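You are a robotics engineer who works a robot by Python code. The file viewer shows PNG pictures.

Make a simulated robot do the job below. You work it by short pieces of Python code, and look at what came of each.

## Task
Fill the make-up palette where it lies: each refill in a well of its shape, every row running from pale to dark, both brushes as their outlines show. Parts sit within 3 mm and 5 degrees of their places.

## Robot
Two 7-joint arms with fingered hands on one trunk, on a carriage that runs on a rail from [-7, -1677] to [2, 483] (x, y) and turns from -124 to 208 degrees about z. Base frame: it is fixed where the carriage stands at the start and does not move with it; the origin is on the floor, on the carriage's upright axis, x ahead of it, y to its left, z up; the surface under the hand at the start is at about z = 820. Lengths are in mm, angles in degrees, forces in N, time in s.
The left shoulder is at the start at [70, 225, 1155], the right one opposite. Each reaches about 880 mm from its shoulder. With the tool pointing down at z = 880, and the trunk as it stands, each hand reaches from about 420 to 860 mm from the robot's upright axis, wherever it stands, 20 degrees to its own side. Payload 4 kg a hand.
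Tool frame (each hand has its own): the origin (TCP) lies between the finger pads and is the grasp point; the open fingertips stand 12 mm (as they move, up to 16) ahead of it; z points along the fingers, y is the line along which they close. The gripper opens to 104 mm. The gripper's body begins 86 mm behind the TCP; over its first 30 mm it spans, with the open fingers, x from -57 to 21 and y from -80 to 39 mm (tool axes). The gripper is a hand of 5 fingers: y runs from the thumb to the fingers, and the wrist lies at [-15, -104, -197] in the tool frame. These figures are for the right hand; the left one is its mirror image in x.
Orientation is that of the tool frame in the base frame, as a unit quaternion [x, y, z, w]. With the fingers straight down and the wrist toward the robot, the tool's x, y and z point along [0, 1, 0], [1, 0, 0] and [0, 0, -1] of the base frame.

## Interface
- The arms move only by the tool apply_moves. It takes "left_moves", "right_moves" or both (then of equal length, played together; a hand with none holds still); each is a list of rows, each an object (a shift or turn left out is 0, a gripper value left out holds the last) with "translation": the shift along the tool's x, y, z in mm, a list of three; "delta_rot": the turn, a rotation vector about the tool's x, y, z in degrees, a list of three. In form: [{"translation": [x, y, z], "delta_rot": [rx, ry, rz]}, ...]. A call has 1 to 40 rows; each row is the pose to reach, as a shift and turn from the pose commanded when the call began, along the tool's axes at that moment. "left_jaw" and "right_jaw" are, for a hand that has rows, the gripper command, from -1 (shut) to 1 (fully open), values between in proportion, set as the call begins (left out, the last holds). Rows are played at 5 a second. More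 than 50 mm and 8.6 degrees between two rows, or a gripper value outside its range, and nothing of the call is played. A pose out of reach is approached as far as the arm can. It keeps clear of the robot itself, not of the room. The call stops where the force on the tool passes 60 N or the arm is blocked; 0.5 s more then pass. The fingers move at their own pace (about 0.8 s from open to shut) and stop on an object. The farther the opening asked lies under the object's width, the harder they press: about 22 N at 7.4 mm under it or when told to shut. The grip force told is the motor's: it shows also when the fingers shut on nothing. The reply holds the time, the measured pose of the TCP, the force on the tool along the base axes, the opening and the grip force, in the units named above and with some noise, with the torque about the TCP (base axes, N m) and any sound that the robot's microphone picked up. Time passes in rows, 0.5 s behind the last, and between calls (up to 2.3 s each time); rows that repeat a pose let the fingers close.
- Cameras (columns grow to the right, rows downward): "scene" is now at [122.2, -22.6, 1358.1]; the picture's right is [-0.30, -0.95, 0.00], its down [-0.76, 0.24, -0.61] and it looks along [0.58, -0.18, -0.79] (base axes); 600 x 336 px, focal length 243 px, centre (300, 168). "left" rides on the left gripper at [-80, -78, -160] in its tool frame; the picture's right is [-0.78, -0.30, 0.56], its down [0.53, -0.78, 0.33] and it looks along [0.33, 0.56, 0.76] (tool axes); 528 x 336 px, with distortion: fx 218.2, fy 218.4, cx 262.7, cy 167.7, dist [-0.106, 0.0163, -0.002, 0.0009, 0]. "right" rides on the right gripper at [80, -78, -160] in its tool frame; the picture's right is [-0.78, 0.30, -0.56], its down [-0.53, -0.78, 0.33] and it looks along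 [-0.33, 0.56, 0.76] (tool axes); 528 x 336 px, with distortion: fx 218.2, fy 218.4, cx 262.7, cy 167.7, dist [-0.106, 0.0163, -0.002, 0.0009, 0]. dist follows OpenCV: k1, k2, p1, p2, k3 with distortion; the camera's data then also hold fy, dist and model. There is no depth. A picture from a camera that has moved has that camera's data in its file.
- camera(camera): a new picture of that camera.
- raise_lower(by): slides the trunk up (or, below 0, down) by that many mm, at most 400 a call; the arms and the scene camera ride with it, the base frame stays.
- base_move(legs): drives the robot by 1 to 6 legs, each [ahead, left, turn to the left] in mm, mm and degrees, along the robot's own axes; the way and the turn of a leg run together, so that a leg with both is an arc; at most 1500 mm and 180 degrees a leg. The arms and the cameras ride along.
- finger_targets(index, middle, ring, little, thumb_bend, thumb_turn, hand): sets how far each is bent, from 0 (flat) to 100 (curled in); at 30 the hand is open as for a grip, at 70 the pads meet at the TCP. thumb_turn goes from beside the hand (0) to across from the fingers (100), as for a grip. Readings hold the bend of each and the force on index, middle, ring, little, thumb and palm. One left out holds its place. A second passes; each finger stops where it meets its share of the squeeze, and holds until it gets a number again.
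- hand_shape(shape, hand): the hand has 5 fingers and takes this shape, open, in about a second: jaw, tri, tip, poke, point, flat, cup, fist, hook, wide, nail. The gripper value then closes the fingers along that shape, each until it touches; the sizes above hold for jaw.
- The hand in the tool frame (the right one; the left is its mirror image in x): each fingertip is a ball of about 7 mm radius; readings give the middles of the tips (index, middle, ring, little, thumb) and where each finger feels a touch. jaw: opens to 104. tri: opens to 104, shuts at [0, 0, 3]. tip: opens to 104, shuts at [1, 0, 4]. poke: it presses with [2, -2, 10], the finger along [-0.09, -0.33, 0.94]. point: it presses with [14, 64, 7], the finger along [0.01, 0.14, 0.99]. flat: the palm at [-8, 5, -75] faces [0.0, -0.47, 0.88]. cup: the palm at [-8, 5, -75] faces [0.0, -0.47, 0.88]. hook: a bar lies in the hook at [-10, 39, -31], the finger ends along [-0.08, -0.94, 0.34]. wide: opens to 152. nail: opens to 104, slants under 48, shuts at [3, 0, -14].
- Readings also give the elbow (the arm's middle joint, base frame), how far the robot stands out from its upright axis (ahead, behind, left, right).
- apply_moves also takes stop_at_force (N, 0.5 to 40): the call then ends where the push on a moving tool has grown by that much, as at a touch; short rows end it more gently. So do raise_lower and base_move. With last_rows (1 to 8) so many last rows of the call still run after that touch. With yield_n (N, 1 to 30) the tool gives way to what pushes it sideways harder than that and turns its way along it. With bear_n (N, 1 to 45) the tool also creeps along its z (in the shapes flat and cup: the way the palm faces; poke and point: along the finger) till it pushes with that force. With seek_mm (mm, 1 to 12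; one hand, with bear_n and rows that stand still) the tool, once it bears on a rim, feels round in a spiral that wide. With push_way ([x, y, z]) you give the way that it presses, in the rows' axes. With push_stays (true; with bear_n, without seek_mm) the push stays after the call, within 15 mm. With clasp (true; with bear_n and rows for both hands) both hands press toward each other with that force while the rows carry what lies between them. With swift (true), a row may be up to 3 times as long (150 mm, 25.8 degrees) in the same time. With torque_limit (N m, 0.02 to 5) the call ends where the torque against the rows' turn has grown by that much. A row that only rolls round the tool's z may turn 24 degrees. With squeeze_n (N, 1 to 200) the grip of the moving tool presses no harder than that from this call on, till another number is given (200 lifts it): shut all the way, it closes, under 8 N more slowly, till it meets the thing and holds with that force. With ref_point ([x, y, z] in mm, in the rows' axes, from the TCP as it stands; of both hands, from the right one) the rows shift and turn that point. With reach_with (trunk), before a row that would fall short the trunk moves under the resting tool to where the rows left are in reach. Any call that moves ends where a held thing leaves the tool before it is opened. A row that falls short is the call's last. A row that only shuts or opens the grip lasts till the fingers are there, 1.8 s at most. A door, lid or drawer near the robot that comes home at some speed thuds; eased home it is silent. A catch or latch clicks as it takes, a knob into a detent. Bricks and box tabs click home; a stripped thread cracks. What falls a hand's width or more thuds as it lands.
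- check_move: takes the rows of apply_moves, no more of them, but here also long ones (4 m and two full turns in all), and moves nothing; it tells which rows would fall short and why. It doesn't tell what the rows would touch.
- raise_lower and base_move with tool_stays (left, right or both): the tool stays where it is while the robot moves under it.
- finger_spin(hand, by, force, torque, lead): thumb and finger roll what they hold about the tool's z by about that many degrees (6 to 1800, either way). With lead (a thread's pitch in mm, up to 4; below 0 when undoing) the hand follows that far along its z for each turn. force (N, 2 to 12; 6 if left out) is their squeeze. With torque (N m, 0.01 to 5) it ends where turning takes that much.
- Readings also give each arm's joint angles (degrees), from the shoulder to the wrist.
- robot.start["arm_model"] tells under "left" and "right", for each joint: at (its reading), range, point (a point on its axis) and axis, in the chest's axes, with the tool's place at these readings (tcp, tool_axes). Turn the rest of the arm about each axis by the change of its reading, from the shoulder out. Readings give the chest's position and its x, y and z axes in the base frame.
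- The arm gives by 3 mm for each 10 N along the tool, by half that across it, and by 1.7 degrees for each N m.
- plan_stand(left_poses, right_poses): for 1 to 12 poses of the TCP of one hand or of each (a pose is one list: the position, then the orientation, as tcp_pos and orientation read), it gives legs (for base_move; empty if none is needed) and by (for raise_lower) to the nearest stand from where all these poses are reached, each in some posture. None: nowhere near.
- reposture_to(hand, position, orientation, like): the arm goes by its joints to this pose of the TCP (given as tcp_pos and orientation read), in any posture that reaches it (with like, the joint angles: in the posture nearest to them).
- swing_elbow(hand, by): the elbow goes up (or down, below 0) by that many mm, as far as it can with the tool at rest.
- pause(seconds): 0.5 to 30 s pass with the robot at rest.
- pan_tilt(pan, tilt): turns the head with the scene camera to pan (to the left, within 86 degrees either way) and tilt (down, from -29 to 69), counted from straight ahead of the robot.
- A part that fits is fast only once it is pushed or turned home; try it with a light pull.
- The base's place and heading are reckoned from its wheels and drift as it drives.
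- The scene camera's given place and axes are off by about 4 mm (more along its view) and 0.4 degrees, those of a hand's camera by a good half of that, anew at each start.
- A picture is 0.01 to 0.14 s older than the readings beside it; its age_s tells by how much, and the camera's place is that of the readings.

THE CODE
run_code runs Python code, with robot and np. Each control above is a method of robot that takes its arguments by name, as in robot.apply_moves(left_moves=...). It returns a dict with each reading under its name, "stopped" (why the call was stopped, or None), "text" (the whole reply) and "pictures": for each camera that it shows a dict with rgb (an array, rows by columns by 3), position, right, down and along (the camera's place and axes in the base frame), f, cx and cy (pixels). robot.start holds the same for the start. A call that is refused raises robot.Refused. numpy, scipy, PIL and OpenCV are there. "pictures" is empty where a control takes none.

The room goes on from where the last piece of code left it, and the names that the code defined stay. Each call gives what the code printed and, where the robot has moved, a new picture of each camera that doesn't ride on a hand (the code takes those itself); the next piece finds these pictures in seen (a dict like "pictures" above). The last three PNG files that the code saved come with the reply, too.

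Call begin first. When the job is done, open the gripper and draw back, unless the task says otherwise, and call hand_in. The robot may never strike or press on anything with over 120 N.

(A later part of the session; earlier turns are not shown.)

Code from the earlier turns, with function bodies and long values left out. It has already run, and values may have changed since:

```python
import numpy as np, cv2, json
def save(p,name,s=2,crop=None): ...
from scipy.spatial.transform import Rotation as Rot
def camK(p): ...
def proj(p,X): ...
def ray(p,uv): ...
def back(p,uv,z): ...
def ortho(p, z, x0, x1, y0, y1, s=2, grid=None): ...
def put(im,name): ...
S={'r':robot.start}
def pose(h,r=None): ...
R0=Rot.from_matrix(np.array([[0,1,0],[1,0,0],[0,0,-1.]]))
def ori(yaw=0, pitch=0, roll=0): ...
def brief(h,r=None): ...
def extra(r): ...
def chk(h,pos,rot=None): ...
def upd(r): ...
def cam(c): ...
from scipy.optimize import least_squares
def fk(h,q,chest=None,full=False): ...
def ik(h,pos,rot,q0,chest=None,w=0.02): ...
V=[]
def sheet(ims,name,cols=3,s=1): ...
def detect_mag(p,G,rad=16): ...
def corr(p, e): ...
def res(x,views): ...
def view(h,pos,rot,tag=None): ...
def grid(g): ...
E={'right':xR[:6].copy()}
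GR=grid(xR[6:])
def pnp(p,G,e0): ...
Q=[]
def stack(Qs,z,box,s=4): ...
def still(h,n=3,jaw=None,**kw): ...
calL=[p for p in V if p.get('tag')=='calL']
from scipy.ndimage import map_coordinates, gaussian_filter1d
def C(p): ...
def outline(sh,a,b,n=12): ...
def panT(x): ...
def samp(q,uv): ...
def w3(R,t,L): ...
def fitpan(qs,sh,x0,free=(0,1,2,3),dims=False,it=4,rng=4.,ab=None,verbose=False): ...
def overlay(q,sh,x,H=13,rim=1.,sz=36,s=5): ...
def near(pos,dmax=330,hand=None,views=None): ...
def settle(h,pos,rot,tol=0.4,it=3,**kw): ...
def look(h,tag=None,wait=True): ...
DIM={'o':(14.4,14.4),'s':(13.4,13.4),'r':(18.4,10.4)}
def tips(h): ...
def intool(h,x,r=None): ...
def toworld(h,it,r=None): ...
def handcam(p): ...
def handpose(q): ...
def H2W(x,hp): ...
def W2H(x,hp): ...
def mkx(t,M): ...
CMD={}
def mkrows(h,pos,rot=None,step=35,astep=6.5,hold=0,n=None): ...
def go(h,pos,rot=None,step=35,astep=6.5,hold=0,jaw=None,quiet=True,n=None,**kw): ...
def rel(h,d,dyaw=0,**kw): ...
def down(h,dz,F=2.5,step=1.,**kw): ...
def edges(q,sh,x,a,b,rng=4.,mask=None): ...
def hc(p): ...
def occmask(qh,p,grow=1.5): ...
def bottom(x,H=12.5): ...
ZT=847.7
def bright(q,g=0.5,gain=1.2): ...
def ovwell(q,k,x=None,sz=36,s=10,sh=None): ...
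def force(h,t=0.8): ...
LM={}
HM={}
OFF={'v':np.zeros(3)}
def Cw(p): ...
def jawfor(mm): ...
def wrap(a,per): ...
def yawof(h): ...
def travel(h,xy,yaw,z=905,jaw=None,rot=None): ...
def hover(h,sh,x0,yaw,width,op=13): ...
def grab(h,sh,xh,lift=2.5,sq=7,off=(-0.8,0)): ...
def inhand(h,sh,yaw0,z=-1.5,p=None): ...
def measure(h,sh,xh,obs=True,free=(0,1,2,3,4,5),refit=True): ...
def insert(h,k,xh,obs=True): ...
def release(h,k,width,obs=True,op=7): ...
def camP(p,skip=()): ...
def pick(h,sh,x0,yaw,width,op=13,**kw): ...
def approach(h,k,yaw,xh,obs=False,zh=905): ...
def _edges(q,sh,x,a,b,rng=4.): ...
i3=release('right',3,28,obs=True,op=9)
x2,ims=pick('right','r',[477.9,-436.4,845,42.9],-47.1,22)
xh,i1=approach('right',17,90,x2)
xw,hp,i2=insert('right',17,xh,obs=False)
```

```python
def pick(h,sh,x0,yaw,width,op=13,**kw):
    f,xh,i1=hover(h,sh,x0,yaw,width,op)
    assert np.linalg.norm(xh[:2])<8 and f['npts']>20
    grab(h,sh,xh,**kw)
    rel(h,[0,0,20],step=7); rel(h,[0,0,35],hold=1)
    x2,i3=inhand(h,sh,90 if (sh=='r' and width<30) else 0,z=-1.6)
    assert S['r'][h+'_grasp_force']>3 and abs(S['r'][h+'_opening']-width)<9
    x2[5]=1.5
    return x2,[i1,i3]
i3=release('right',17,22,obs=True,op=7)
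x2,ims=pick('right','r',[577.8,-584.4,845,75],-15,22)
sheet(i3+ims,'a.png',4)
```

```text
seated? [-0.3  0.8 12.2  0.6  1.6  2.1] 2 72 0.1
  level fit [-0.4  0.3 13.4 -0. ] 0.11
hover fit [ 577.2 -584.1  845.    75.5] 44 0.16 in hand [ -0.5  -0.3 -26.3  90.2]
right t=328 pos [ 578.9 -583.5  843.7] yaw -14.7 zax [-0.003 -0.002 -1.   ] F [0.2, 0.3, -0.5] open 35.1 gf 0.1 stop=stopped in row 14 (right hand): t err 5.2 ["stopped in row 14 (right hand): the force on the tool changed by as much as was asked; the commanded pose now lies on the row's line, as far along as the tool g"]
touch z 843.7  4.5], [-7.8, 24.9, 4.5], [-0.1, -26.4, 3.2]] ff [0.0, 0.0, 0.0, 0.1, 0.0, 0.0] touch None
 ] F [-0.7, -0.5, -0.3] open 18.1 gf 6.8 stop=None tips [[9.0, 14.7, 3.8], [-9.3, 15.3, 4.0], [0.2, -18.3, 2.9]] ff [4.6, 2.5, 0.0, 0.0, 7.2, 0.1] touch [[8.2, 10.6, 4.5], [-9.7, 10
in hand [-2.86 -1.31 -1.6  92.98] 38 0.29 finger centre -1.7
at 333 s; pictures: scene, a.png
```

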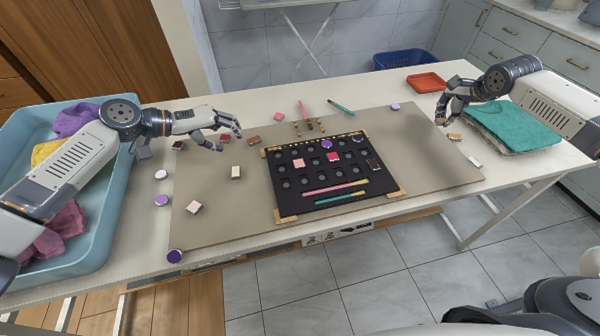

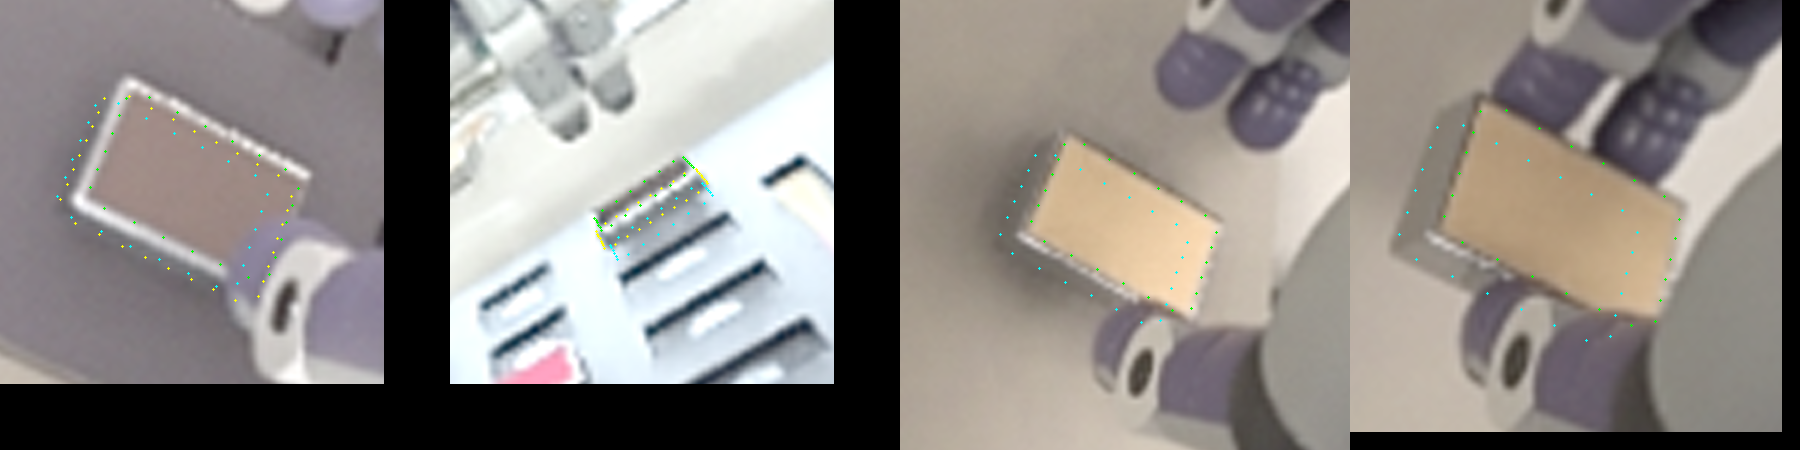

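```python
QL=[pnp(p,GR,E['left'])[0] for p in calL]
Qb=[Q[1],Q[2],Q[11],Q[12],Q[14],QL[1],QL[2],QL[5],QL[7],QL[8]]
def sharp(Qs,zs,box):
    o=[]
    for z in zs:
        ims=stack(Qs,z,box).astype(np.float32).mean(3)
        ims=[(i-cv2.GaussianBlur(i,(0,0),12)) for i in ims]; ims=np.array([i/i.std() for i in ims]); o.append(ims.mean(0).std())
    return dict(zip(zs,np.round(o,3)))
print(sharp(Qb,[838.,839.,840.,841.,842.,843.,844.,845.],(420,475,-290,-130)))
a=np.median(stack(Qb,842.,(410,485,-320,-100),6),0).astype(np.uint8)
b=np.median(stack(Qb,ZT,(410,485,-320,-100),6),0).astype(np.uint8)
b=np.clip(255*1.2*(b/255.)**.5,0,255).astype(np.uint8)
for im in(a,b):
    for y in range(-310,-100,10): c=int((-100-y)*6); cv2.line(im,(c,0),(c,10),(255,255,0),1); cv2.putText(im,str(y),(c-18,22),0,0.35,(255,255,0),1)
    for x in range(420,485,10): r_=int((485-x)*6); cv2.line(im,(0,r_),(10,r_),(255,255,0),1); cv2.putText(im,str(x),(12,r_+4),0,0.35,(255,255,0),1)
sheet([a,b],'a.png',1)
```

```text
{838.0: np.float32(0.897), 839.0: np.float32(0.911), 840.0: np.float32(0.923), 841.0: np.float32(0.931), 842.0: np.float32(0.936), 843.0: np.float32(0.937), 844.0: np.float32(0.933), 845.0: np.float32(0.927)}
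at 333 s; pictures: a.png
```

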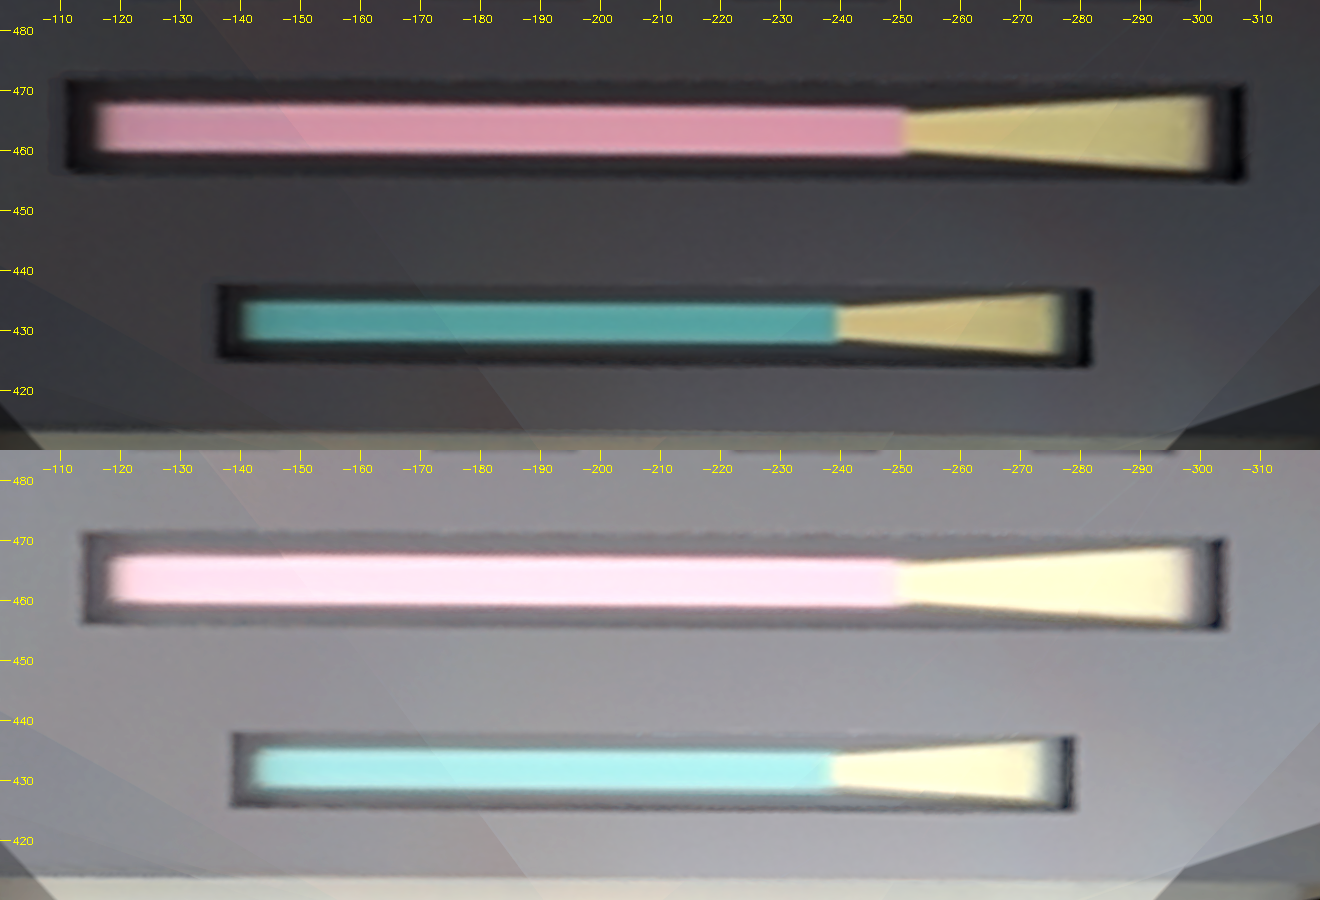

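```python
TP=[((463.6,-116.3),0.45,+1),((463.1,-250.7),0.45,0),((462.9,-301.7),0.2,-1),((431.4,-141.),0.4,+1),((431.0,-239.5),0.4,0),((430.9,-277.),0.2,-1)]
TPL=[np.median(stack(Qb,842.5,(c[0]-7,c[0]+7,c[1]-7,c[1]+7),6),0).astype(np.float32) for c,_,_ in TP]
USE_TP={'on':True}
def detect_tp(q,hh):
    out=[]
    if not USE_TP['on']: return out
    for (c,lim,side),T in zip(TP,TPL):
        X=np.array([c[0],c[1],842.5]); d=q['position']-X
        if abs(d[0])/d[2]>lim or side*d[1]/d[2]>0.35: continue
        uv=proj(q,X+np.array([[8,8,0],[8,-8,0],[-8,8,0],[-8,-8,0]]))
        if uv.min()<3 or uv[:,0].max()>524 or uv[:,1].max()>332 or HM[hh][uv[:,1].astype(int),uv[:,0].astype(int)].any(): continue
        im=ortho(q,842.5,c[0]-12,c[0]+12,c[1]-12,c[1]+12,6).astype(np.float32)
        m=cv2.matchTemplate(im,T,cv2.TM_CCOEFF_NORMED); i,j=np.unravel_index(m.argmax(),m.shape)
        if m.max()<0.85 or min(i,j)<1 or max(i,j)>59: continue
        sub=lambda a,b,c_:0.5*(a-c_)/(a-2*b+c_)
        di=i+sub(m[i-1,j],m[i,j],m[i+1,j])-30; dj=j+sub(m[i,j-1],m[i,j],m[i,j+1])-30
        out.append((X,proj(q,X-[di/6,dj/6,0])))
    return out
for q in Qb[:5]+Qb[5:7]: print([(back(q,u,842.5)-X)[:2].round(1).tolist() for X,u in detect_tp(q,q['hand'])])
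def _camP(p,skip=()):
    hh=p['hand']; q=Cw(p); X=[];U=[];w=[]
    for k,v in detect_mag(q,GR).items():
        if k not in LM: X.append(GR[k]);U.append(v[0]);w.append(1.)
    for a,u in detect_tp(q,hh): X.append(a);U.append(u);w.append(0.7)
    for k,x in LM.items():
        if k in skip: continue
        sh='osr'[k//6]; R,t=panT(x); uv=proj(q,w3(R,t,outline(sh,*DIM[sh])[0]))
        if uv.min()<3 or uv[:,0].max()>524 or uv[:,1].max()>332: continue
        if HM[hh][uv[:,1].astype(int),uv[:,0].astype(int)].any(): continue
        f=fitpan([q],sh,x,free=(0,1),it=3,rng=4)
        if f and f['npts']>=34 and f['rms']<0.55: X.append(x[:3]);U.append(proj(q,f['x'][:3]));w.append(0.5)
    if len(X)<3: return q,len(X),9.
    X=np.array(X);U=np.array(U);w=np.array(w)[:,None]
    s=least_squares(lambda e:np.r_[((proj(corr(q,e),X)-U)*w).ravel(),e[:3]*0.06,e[3:]*0.5],np.zeros(6),loss='soft_l1',f_scale=0.2)
    return corr(q,s.x),len(X),np.sqrt(np.mean(s.fun[:-6]**2))
go('left',[620,130,950],ori(-80,-30))
xh,i1=approach('right',13,90,x2)
xw,hp,i2=insert('right',13,xh,obs=False)
sheet(i1+i2,'a.png',4); save([v for v in V if v['hand']=='right'][-1],'b.png',2)
```

```text
[[0.1, 0.0], [0.1, -0.1], [0.1, 0.3], [0.0, 0.0], [0.1, -0.2], [0.2, 0.4]]
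[[0.2, 0.2], [0.1, -0.1], [0.1, 0.3], [0.2, 0.2], [0.1, -0.1], [0.2, 0.5]]
[[-0.0, 0.6], [-0.1, 0.5]]
[[-0.1, 0.2], [-0.2, 0.4], [-0.1, 0.0], [-0.1, 0.1]]
[[0.1, 0.0], [0.0, -0.1], [0.2, 0.1], [0.0, -0.2]]
[[-0.1, -0.4], [-0.1, 0.1], [-0.1, 0.0], [-0.1, -0.4], [-0.1, 0.0], [-0.1, 0.1]]
[[-0.1, -0.5], [-0.0, 0.4], [-0.0, -0.1], [0.0, -0.3], [0.0, 0.2], [0.0, -0.1]]
  in hand [-2.3 -1.3 -1.6 92.6 -0.   1.5]
  err [-0.05 -2.28] yaw -3.2 bottom z 862.8 pnp 6 0.04 fit 38 0.34
  in hand [-2.5 -1.4 -1.6 92.3  0.   1.5]
  err [ 0.61 -0.02] yaw 0.2 bottom z 851.3 pnp 6 0.05 fit 37 0.28
  err [ 0.67 -0.04] yaw 0.2 bottom z 850.3 pnp 5 0.05
  err [0.89 0.91] yaw 0.2 bottom z 851.2 pnp 6 0.04
  err [ 0.57 -0.07] yaw 0.2 bottom z 851.2 pnp 6 0.05
  err [-0.41  0.17] yaw 0.3 bottom z 851.2 pnp 6 0.04
right t=348 pos [ 506.2 -131.9  860.5] yaw 86.9 zax [ 0.004 -0.002 -1.   ] F [0.2, -0.6, 0.4] open 18.1 gf 7.1 stop=stopped in row 11 (right hand): th err 7.0 ["stopped in row 11 (right hand): the force on the tool changed by as much as was asked; the commanded pose now lies on the row's line, as far along as the tool g"]
  after contact: hand z 860.9 bottom-well [-0.3  0.8  4.5] pan [ 505.3 -133.1  859.3  179.    -1.7   -0.3] F [ 0.2 -0.4  0.4] pnp 5 0.05 fit 36 0.25
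at 349 s; pictures: scene, a.png, b.png
```

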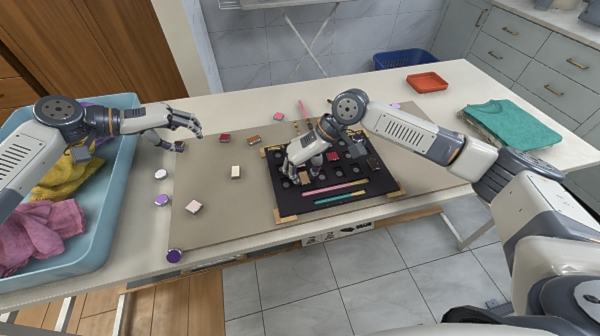

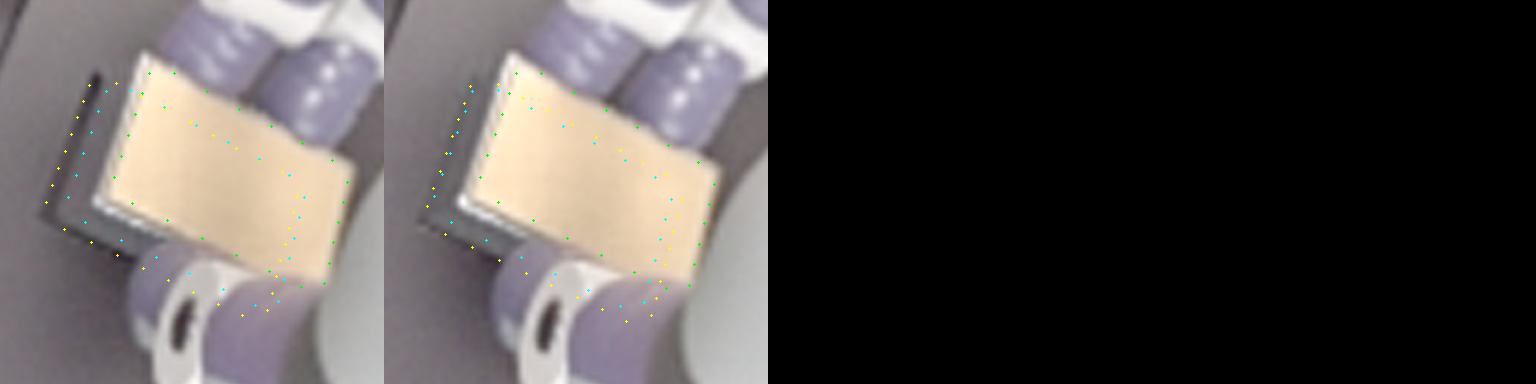

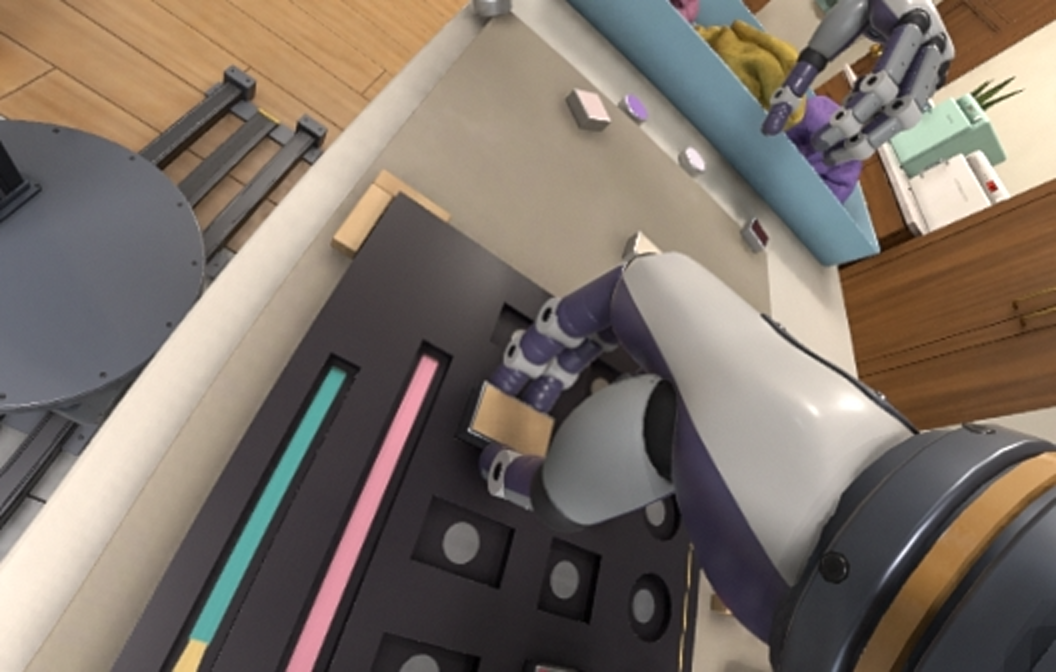

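```python
rel('right',[0.2,-0.7,0.3],hold=1)
xw,hp,i2=insert('right',13,xh,obs=False); print(tips('right'))
sheet(i2,'a.png',4)
```

```text
right t=351 pos [ 505.8 -133.   859.5] yaw 86.9 zax [ 0.004 -0.002 -1.   ] F [-0.4, -0.7, 0.6] open 18.0 gf 7.1 stop=stopped in row 4 (right hand): th err 8.7 ["stopped in row 4 (right hand): the force on the tool changed by as much as was asked; the commanded pose now lies on the row's line, as far along as the tool go"]
  after contact: hand z 860.9 bottom-well [ 0.2 -0.3  4.5] pan [ 505.8 -134.2  859.3  179.1   -1.6   -0.4] F [-1.4 -1.6  1.9] pnp 5 0.05 fit 40 0.27
tips [[7.8, 13.7, 4.3], [-8.8, 15.7, 3.0], [-0.8, -20.1, 2.6]] ff [5.3, 2.5, 0.1, 0.0, 7.3, 0.1] touch [[7.8, 10.0, 5.0], [-9.1, 10.6, 2.9], None, None, [0.3, -14.0, 3.2]]
at 352 s; pictures: scene, a.png
```

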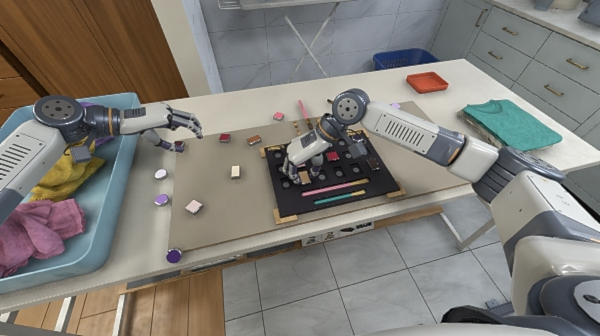

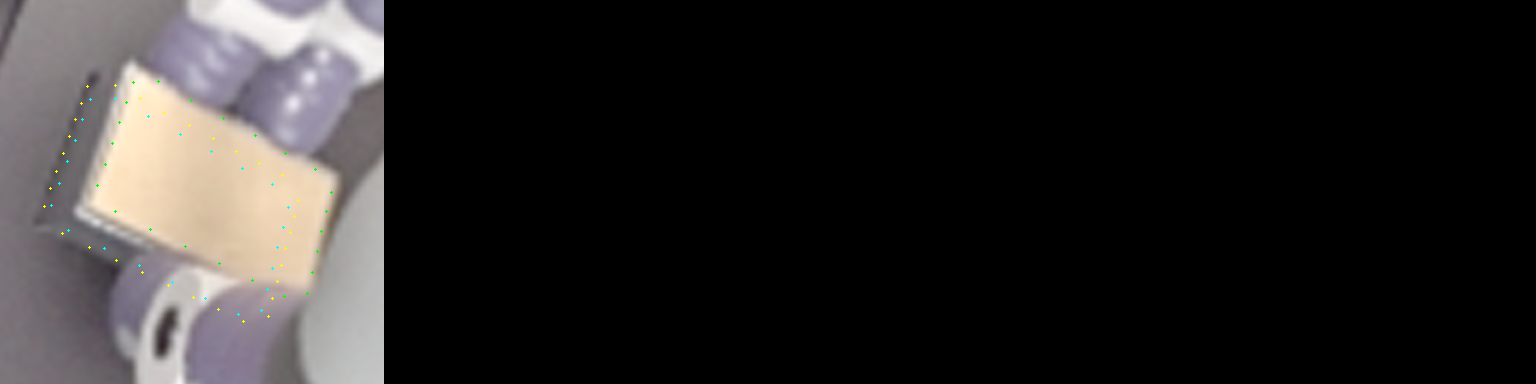

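```python
i3=release('right',13,22,obs=True,op=7)
sheet(i3,'a.png',4)
```

```text
seated? [-0.2  1.6 13.  -0.3 -1.6 -5. ] 2 81 0.26
  level fit [-0.6  1.4 12.9  0.5] 0.64
at 356 s; pictures: scene, a.png
```

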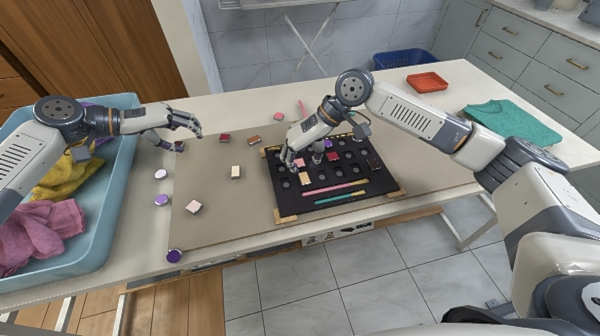

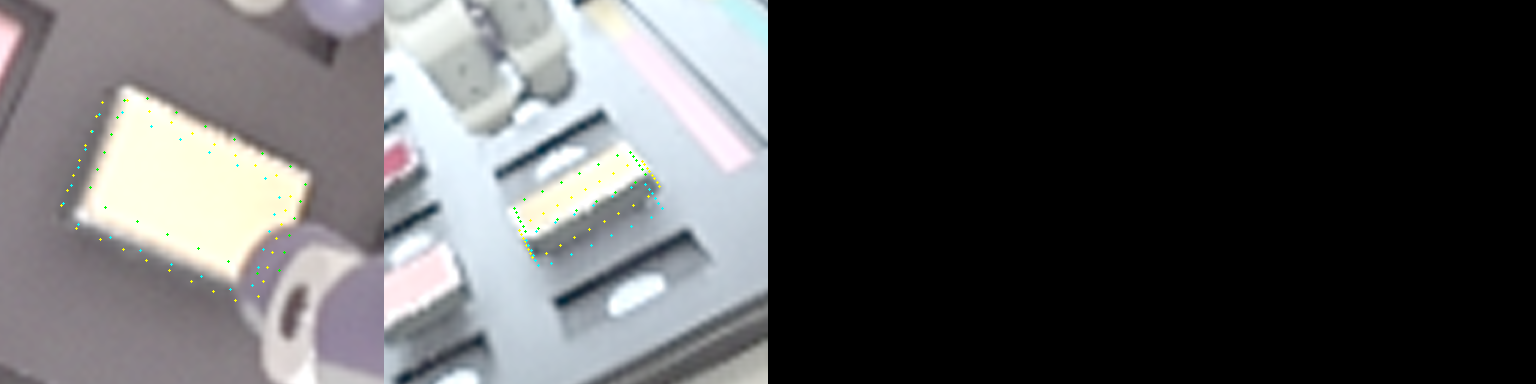

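```python
old=[p for p in V[:40] if p['hand']=='right']
qs=near(np.array([560,-655,833]),300,'right',old)
f=fitpan(qs,'r',[558,-655,833,62],free=(0,1,2,3),it=6,rng=7); print(f['x'].round(1),f['n'],f['rms']); r3=f['x'][:6]
ims=[overlay(q,'r',f['x'],H=12.5,rim=.7) for q in f['qs'][:4]]
qs=near(np.array([450,-640,835]),300,'right',old); print(len(qs))
best=None
for tl in (45,60):
  for yy in (-640,-645):
    f=fitpan(qs,'r',[450,yy,836,0,tl,0],free=(0,1,2,3,4,5),it=7,rng=6)
    if f: print(f['x'].round(1),f['n'],f['npts'],f['rms'])
    if f and (best is None or f['npts']/(f['rms']+.2)>best['npts']/(best['rms']+.2)): best=f
r5=best['x'][:6]
ims+=[overlay(q,'r',best['x'],H=12.5,rim=.7) for q in qs[:4]]
sheet(ims,'a.png',4)
q=[q for q in qs][0]
sheet([ortho(q,832,380,660,-720,-560,3,20) for q in qs[:3]],'b.png',3)
```

```text
[ 563.8 -654.5  832.    63.5    0.     0.    18.4   10.4] 1 0.19971933700564806
5
[ 451.  -644.   836.3    5.6   41.4    0.2   18.4   10.4] 4 191 0.3664099242582691
[ 451.  -644.   836.4    5.6   41.5    0.2   18.4   10.4] 4 191 0.3481352762135746
[ 464.9 -638.5  830.     8.9   78.5    5.6   18.4   10.4] 2 32 0.06433535324520194
[ 451.  -644.   836.2    5.6   41.5    0.1   18.4   10.4] 4 191 0.36763089499536794
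at 356 s; pictures: a.png, b.png
```

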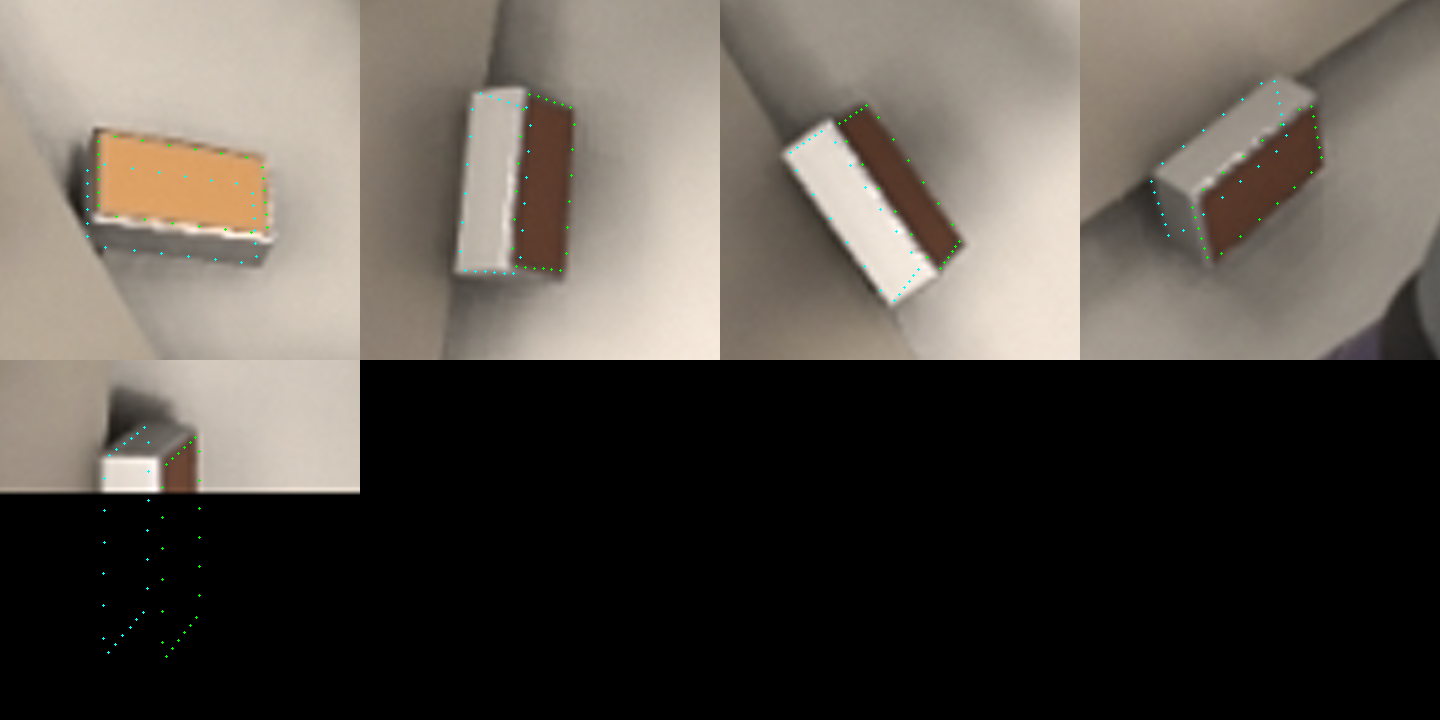

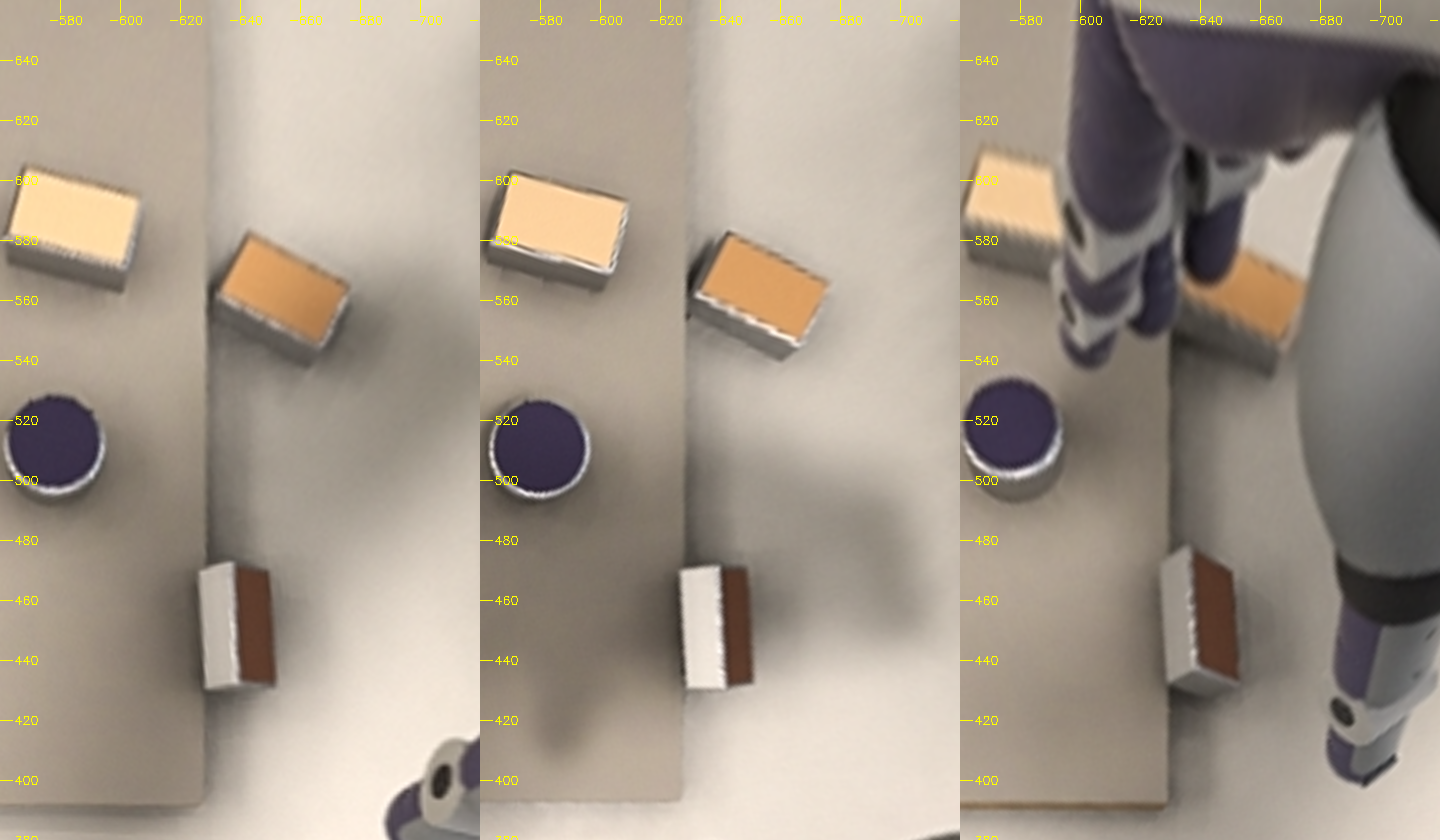

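```python
LM.pop(13,None); _dm=detect_mag
FILLED={13}
def detect_mag(p,G,rad=16):
    return {k:v for k,v in _dm(p,G,rad).items() if k not in FILLED}
travel('right',[540,-400],30)
x2,ims=pick('right','r',[563.8,-654.5,832.7,63.5],-26.5,22,op=11)
travel('right',[540,-450],20)
xh,i1=approach('right',14,90,x2)
xw,hp,i2=insert('right',14,xh,obs=False); print(tips('right'))
sheet(ims+i1+i2,'a.png',4)
```

```text
right t=361 pos [ 561.8 -650.3  905.6] yaw -26.2 zax [ 0.002  0.004 -1.   ] F [0.0, 0.6, -0.2] open 32.1 gf 0.0 stop=None err 4.7 []
hover fit [ 563.3 -654.   832.7   63.3] 41 0.16 in hand [ -0.3  -0.6 -26.6  89.7]
right t=368 pos [ 564.5 -654.9  833. ] yaw -26.8 zax [ 0.  0. -1.] F [0.1, 0.4, 0.8] open 32.5 gf 0.1 stop=stopped in row 14 (right hand): the force o err 6.9 ["stopped in row 14 (right hand): the force on the tool changed by as much as was asked; the commanded pose now lies on the row's line, as far along as the tool g"]
touch z 833.0  4.0], [-7.7, 23.5, 4.4], [-0.4, -23.9, 2.7]] ff [0.2, 0.1, 0.1, 0.0, 0.0, 0.0] touch None
1.] F [0.1, -0.1, -0.2] open 18.8 gf 6.8 stop=None tips [[8.8, 16.5, 3.4], [-8.9, 16.6, 4.0], [-0.1, -18.5, 3.0]] ff [4.3, 3.5, 0.1, 0.0, 7.6, 0.1] touch [[8.6, 11.0, 3.8], [-8.8, 1
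in hand [-2.3  -0.97 -1.6  93.97] 39 0.18 finger centre -1.3
right t=379 pos [ 505.1 -181.5  877. ] yaw 90.2 zax [ 0.002  0.004 -1.   ] F [-0.2, -0.5, -0.8] open 2.0 gf 0.0 stop=stopped in row 4 (right hand): th err 1.3 ['stopped in row 4 (right hand): the held thing left the tool; the commanded pose is now the measured one']
  in hand [-2.3 -1.  -1.6 94.   0.   1.5]
  err [1.01 0.8 ] yaw -4.3 bottom z 863.7 pnp 9 0.18
right t=381 pos [ 504.3 -182.6  871.1] yaw 86.1 zax [ 0.004  0.006 -1.   ] F [-2.0, -0.6, 12.4] open 0.3 gf 6.9 stop=None err 7.6 []
  in hand [-2.3 -1.  -1.6 94.   0.   1.5]
  err [ 1.43 -0.94] yaw -0.2 bottom z 858.0 pnp 8 0.21
  err [ 1.17 -0.68] yaw -0.3 bottom z 858.0 pnp 8 0.23
  err [ 1.17 -0.67] yaw -0.3 bottom z 858.0 pnp 8 0.22
  err [-0.43  0.44] yaw -0.2 bottom z 857.9 pnp 8 0.22
  err [-0.95  1.73] yaw -0.2 bottom z 857.2 pnp 8 0.21
  err [-0.68  0.77] yaw -0.2 bottom z 857.1 pnp 8 0.20
right t=390 pos [ 507.7 -183.5  870.2] yaw 86.0 zax [ 0.002  0.004 -1.   ] F [-0.2, 0.7, 3.9] open 0.3 gf 6.9 stop=stopped in row 4 (right hand): the  err 9.3 ["stopped in row 4 (right hand): the force on the tool changed by as much as was asked; the commanded pose now lies on the row's line, as far along as the tool go"]
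  after contact: hand z 872.2 bottom-well [ 1.8 -0.8 16. ] pan [ 507.1 -184.7  870.7  179.9   -1.6   -0.4] F [ 0.2 -1.2  4.1] pnp 8 0.20
tips [[9.4, 1.2, 4.3], [-8.8, 1.9, 3.0], [-0.7, -5.5, 3.5]] ff [8.6, 0.0, 0.0, 0.0, 0.0, 0.1] touch [[4.8, 1.8, 7.8], None, None, None, None]
at 392 s; pictures: scene, a.png
```

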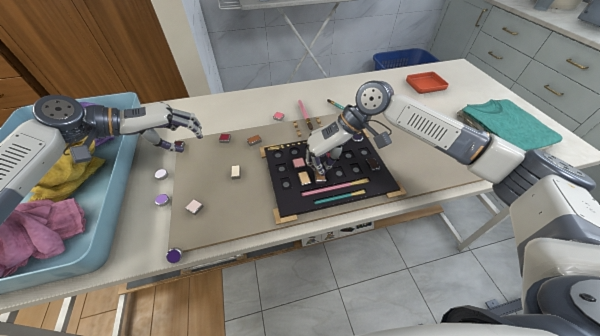

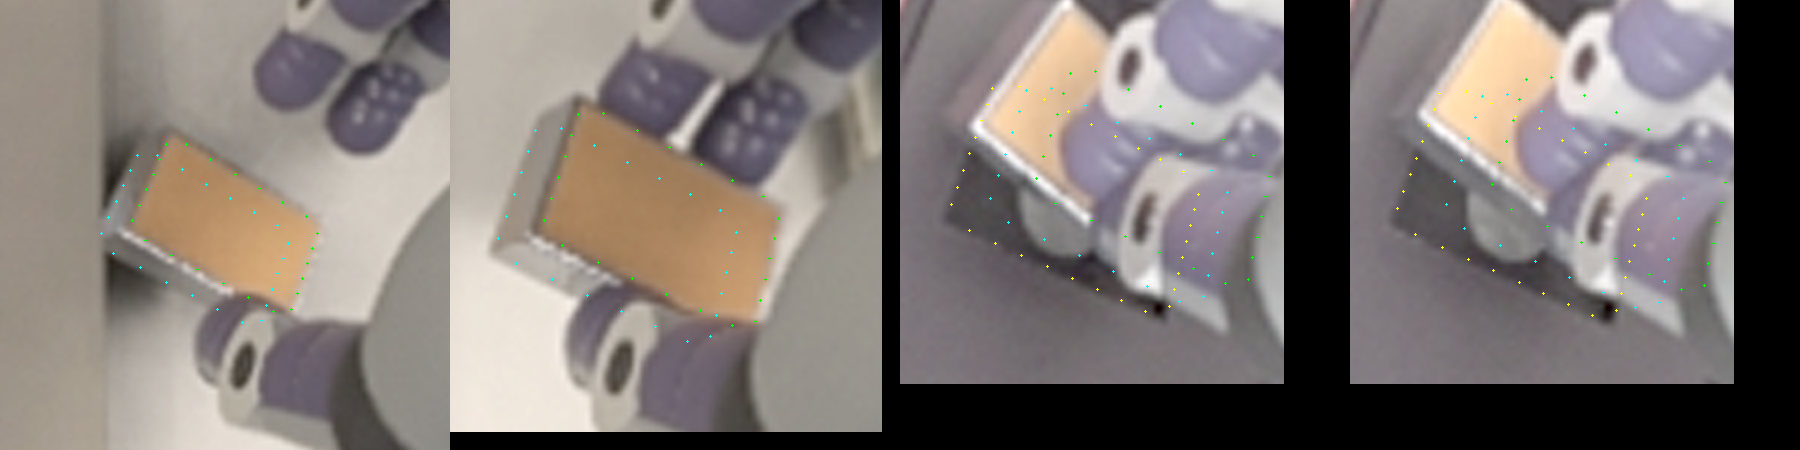

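```python
_go=go
class Lost(Exception): pass
def go(h,pos,rot=None,**kw):
    r=_go(h,pos,rot,**kw)
    if r['stopped'] and 'left the tool' in r['stopped']: raise Lost(r['stopped'])
    if r['stopped'] and 'stop_at_force' not in kw: raise Lost(r['stopped'])
    if 'stop_at_force' not in kw and 'bear_n' not in kw and np.linalg.norm(r[h+'_ft_force'])>7: raise Lost('force %s'%r[h+'_ft_force'])
    return r
rel('right',[0,0,35],step=10,hold=1); still('right',3,jawfor(40))
p=look('right'); q1,n,rm=camP(p); q1['occ']=hc(p)['occ']
go('right',[505,-215,915],ori(60),hold=2); p=look('right'); q2,n,rm=camP(p); q2['occ']=hc(p)['occ']
q3=camP(look('left',wait=False))[0]
f=fitpan([q1,q2],'r',[503,-169,860.5,-8,0,0],free=(0,1,2,3,4,5),it=7,rng=7); print(f['x'].round(1),f['n'],f['npts'],f['rms'])
sheet([overlay(q,'r',f['x'],H=12.5,rim=.7,sz=50,s=5) for q in (q1,q2,q3)],'a.png',3)
```

```text
[ 497.1 -176.1  866.2  -12.8    0.7   -3.9   18.4   10.4] 2 96 0.3512944288544189
at 399 s; pictures: scene, a.png
```

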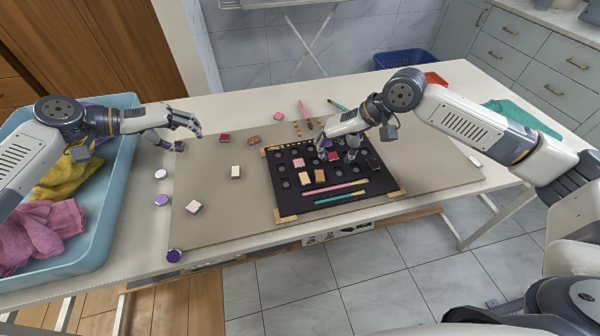

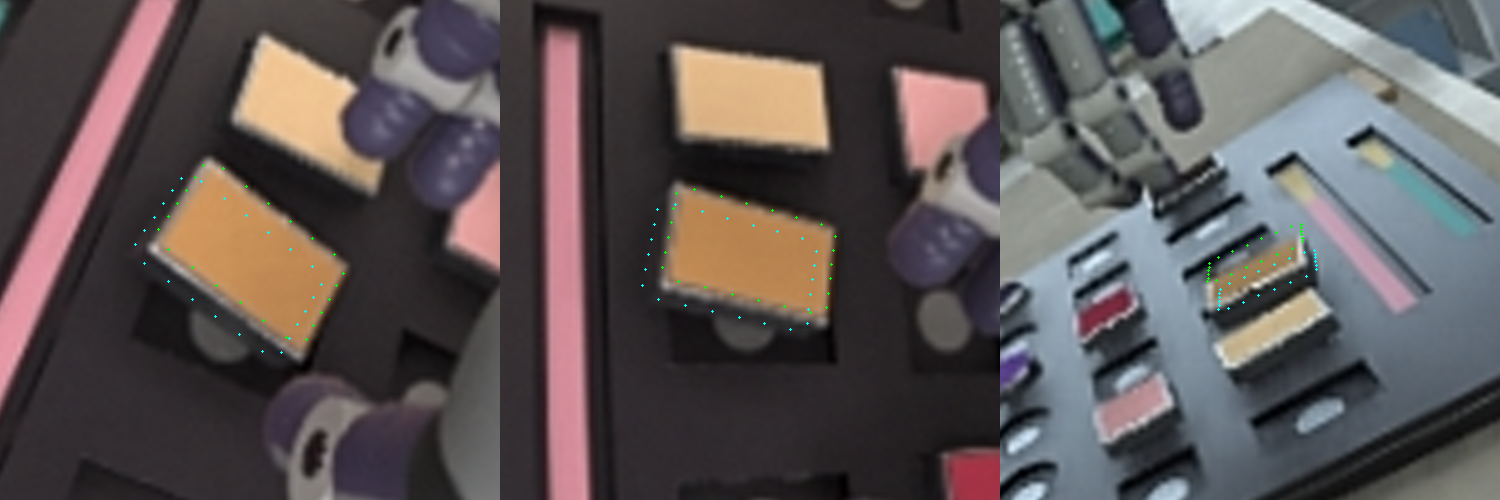

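```python
f=fitpan([q1,q2],'r',f['x'][:6]*[1,1,0,1,0,0]+[3,3,860.7,0,0,0],free=(0,1,3),it=7,rng=7); print(f['x'].round(1),f['n'],f['npts'],f['rms'])
PIT=-2.
def og(yaw): return ori(yaw,PIT)
def travel(h,xy,yaw,z=905,jaw=None,rot=None):
    p,R=CMD[h]
    if p[2]<z-6: go(h,[p[0],p[1],z],R,step=20)
    y0=yawof(h)
    if rot is None and abs(yaw-y0)>120: go(h,[(p[0]+xy[0])/2,(p[1]+xy[1])/2,z],og((yaw+y0)/2))
    return go(h,[xy[0],xy[1],z],rot=rot if rot is not None else og(yaw),jaw=jaw,hold=1,step=30,astep=6)
def hover(h,sh,x0,yaw,width,op=13):
    travel(h,x0[:2],yaw,jaw=jawfor(width+op),z=max(905,x0[2]+50))
    go(h,[x0[0],x0[1],x0[2]+27],og(yaw),step=15,hold=2)
    p=look(h); q=Cw(p); q['occ']=hc(p)['occ']; hp=handpose(q)
    f=fitpan([q],sh,x0,free=(0,1,3),it=6,rng=6)
    d=f['x'][:3]-hp[0]; dy=wrap(f['x'][3]-hp[1].as_euler('zyx',degrees=True)[0],90) if sh!='o' else 0
    print('hover fit',f['x'][:4].round(1),f['npts'],round(f['rms'],2),'offset',d.round(1),round(dy,1))
    return f,np.r_[d,dy],overlay(bright(q,.7,1.05),sh,f['x'],H=12.5,rim=.7,sz=45,s=5)
def grab(h,sh,d,lift=1.3,sq=7,off=(-0.8,0)):
    R=CMD[h][1]*R0.inv(); o=R.apply([off[0],off[1],0])
    rel(h,[d[0]-o[0],d[1]-o[1],d[2]+10],d[3],step=8,hold=1)
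    r=down(h,17,2.5,1.0); zt=pose(h)[0][2]
    print('touch z',zt,tips(h)[-90:])
    assert r['stopped']
    rel(h,[0,0,lift],hold=1)
    r=still(h,6,-1,squeeze_n=sq); print(brief(h)[-50:],tips(h)[:130])
def pick(h,sh,x0,yaw,width,op=13,**kw):
    f,d,i1=hover(h,sh,x0,yaw,width,op)
    assert np.linalg.norm(d[:2])<8 and f['npts']>20
    grab(h,sh,d,**kw)
    rel(h,[0,0,20],step=7); rel(h,[0,0,30],hold=1)
    x2,i3=inhand(h,sh,90 if (sh=='r' and width<30) else 0,z=-0.6)
    print('  opening',S['r'][h+'_opening'])
    assert S['r'][h+'_grasp_force']>3 and abs(S['r'][h+'_opening']-width)<9
    return x2,[i1,i3]
def inhand(h,sh,yaw0,z=-0.6,p=None):
    p=p or look(h); qh=hc(p); t=np.array(p['read'][h+'_fingertips']); cx=(((t[0,1]+t[1,1])/2 if t[1,2]>-20 else t[0,1])+t[4,1])/2
    f=fitpan([qh],sh,[cx-0.5,0,z,yaw0,0,2.5],free=(0,1,3),it=6,rng=6)
    if f is None: return None,overlay(bright(qh,.7,1.05),sh,np.r_[cx,0,z,yaw0,0,0,DIM[sh]],sz=36,s=6)
    print('in hand',f['x'][:4].round(2),f['npts'],round(f['rms'],2),'finger centre %.1f'%cx)
    return f['x'][:6],overlay(bright(qh,.7,1.05),sh,f['x'],H=12.5,rim=.7,sz=36,s=6)
def approach(h,k,yaw,xh,obs=False,zh=905):
    sh='osr'[k//6]; W=GR[k]-OFF['v']; d=Rot.from_euler('z',yaw,degrees=True).apply(xh[:3])
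    travel(h,W[:2]-d[:2],yaw,z=zh); go(h,[W[0]-d[0],W[1]-d[1],874],og(yaw),step=15,hold=2)
    W=GR[k]; xs=[] if obs else [xh]
    for i in range(6):
        assert S['r'][h+'_opening']>12
        xw,hp,qs,info=measure(h,sh,xh,obs,refit=i<2)
        if i<2:
            xs.append(W2H(xw,hp)); xh=np.mean(xs[-2:],0); xw=H2W(xh,hp)
            print('  in hand',xs[-1].round(1))
        b=bottom(xw); e=W-b; ey=0 if sh=='o' else wrap(-0.27-xw[3],90 if sh=='s' else 180)
        print('  err',e[:2].round(2),'yaw %.1f'%ey,'bottom z %.1f'%b[2],info)
        if i>=1 and np.abs(e[:2]).max()<0.55 and abs(ey)<0.7: break
        if i==5: break
        gn=1 if i==0 or np.linalg.norm(e[:2])>2 else 0.6
        rel(h,[gn*e[0],gn*e[1],850.8-b[2] if i==0 else 0],ey if abs(ey)>0.4 else 0,step=8,hold=2)
    return xh,[ovwell(q,k,xw,sz=32,s=6) for q in qs]
upd(robot.hand_shape(shape='tip',hand='right'))
x2,ims=pick('right','r',f['x'][:4],f['x'][3],38,op=11)
sheet(ims,'a.png',4)
```

```text
[ 500.6 -174.1  860.7  -11.5    0.     0.    18.4   10.4] 2 96 0.5092414932336891
hover fit [ 500.4 -174.5  860.7  -11.3] 42 0.45 offset [ -1.9  -0.5 -24.9] 0.2
right t=409 pos [ 499.5 -176.1  858.7] yaw -11.5 zax [ 0.031 -0.    -1.   ] F [-0.3, -0.2, -0.2] open 48.9 gf 0.1 stop=stopped in row 16 (right hand): err 3.2 ["stopped in row 16 (right hand): the force on the tool changed by as much as was asked; the commanded pose now lies on the row's line, as far along as the tool g"]
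touch z 858.7 .6], [-9.2, -4.3, -46.8], [-0.1, -32.8, 3.1]] ff [0.2, 0.0, 0.0, 0.0, 0.4, 0.0] touch None
   ] F [-1.0, 0.3, 0.2] open 35.4 gf 6.7 stop=None tips [[0.5, 24.4, 4.2], [-8.9, -4.0, -56.4], [-0.1, -26.0, 3.1]] ff [5.9, 0.1, 0.0, 0.1, 6.6, 0.0] touch [[0.0, 18.5, 3.9], None, 
in hand [-0.19 -0.88 -0.6   0.86] 39 0.22 finger centre -0.8
  opening 35.4
at 414 s; pictures: scene, a.png
```

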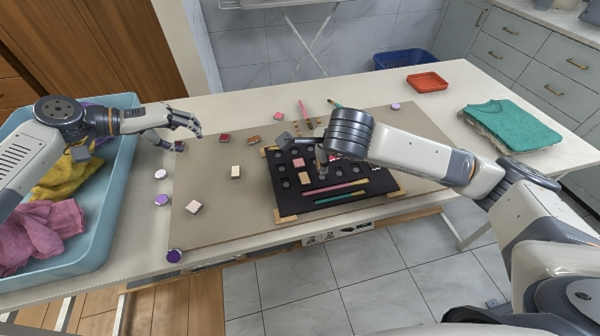

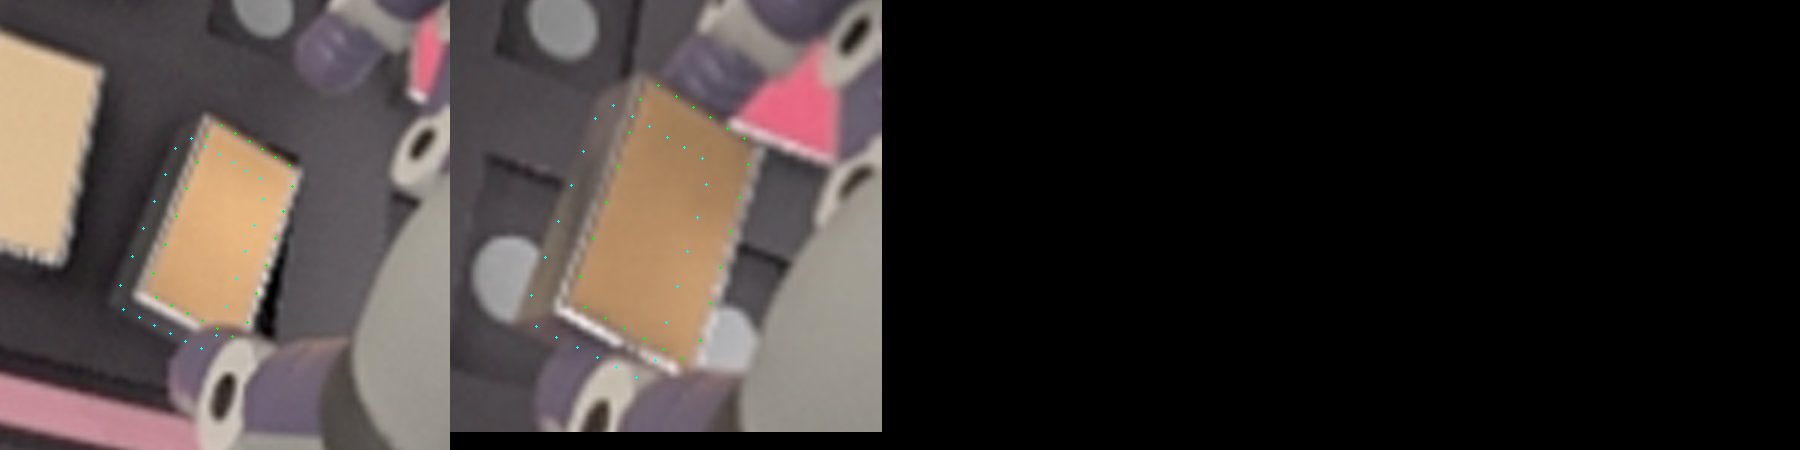

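```python
go('left',[600,-30,910],ori(-80,-30),hold=1)
x2[:3]=[-0.8,-0.3,0.6]
xh,i1=approach('right',14,0,x2,obs=True)
xw,hp,i2=insert('right',14,xh,obs=True); print(tips('right'))
sheet(i1+i2,'a.png',4)
```

```text
in hand [-1.4 -1.6  0.8  1.5  0.2  0.5]
  err [-0.04  2.21] yaw -1.4 bottom z 861.5 pnp 10 0.27 obs 9 0.16 fit 88 0.17
  in hand [-1.6 -0.4  2.1  0.  -3.1  3.1]
  err [-0.4  -0.56] yaw 0.4 bottom z 851.5 pnp 9 0.30 obs 7 0.20 fit 87 0.28
  err [-0.43 -0.5 ] yaw 0.4 bottom z 851.5 pnp 9 0.31 obs 7 0.19
right t=423 pos [ 506.8 -182.9  859.6] yaw -1.0 zax [ 0.033  0.001 -0.999] F [1.2, -0.6, 0.4] open 35.4 gf 6.7 stop=stopped in row 8 (right hand): the err 6.4 ["stopped in row 8 (right hand): the force on the tool changed by as much as was asked; the commanded pose now lies on the row's line, as far along as the tool go"]
  after contact: hand z 860.8 bottom-well [0.  0.6 7.5] pan [ 505.2 -183.   862.1    1.2   -2.5   -0.7] F [-0.1  0.5  0.3] pnp 10 0.31 obs 6 0.08 fit 89 0.31
tips [[0.5, 24.4, 4.2], [-8.6, -2.9, -59.0], [-1.9, -26.2, 2.5]] ff [6.6, 0.0, 0.0, 0.0, 6.8, 0.0] touch [[-0.2, 20.3, 4.5], None, None, None, [0.2, -21.0, 4.4]]
at 424 s; pictures: scene, a.png
```

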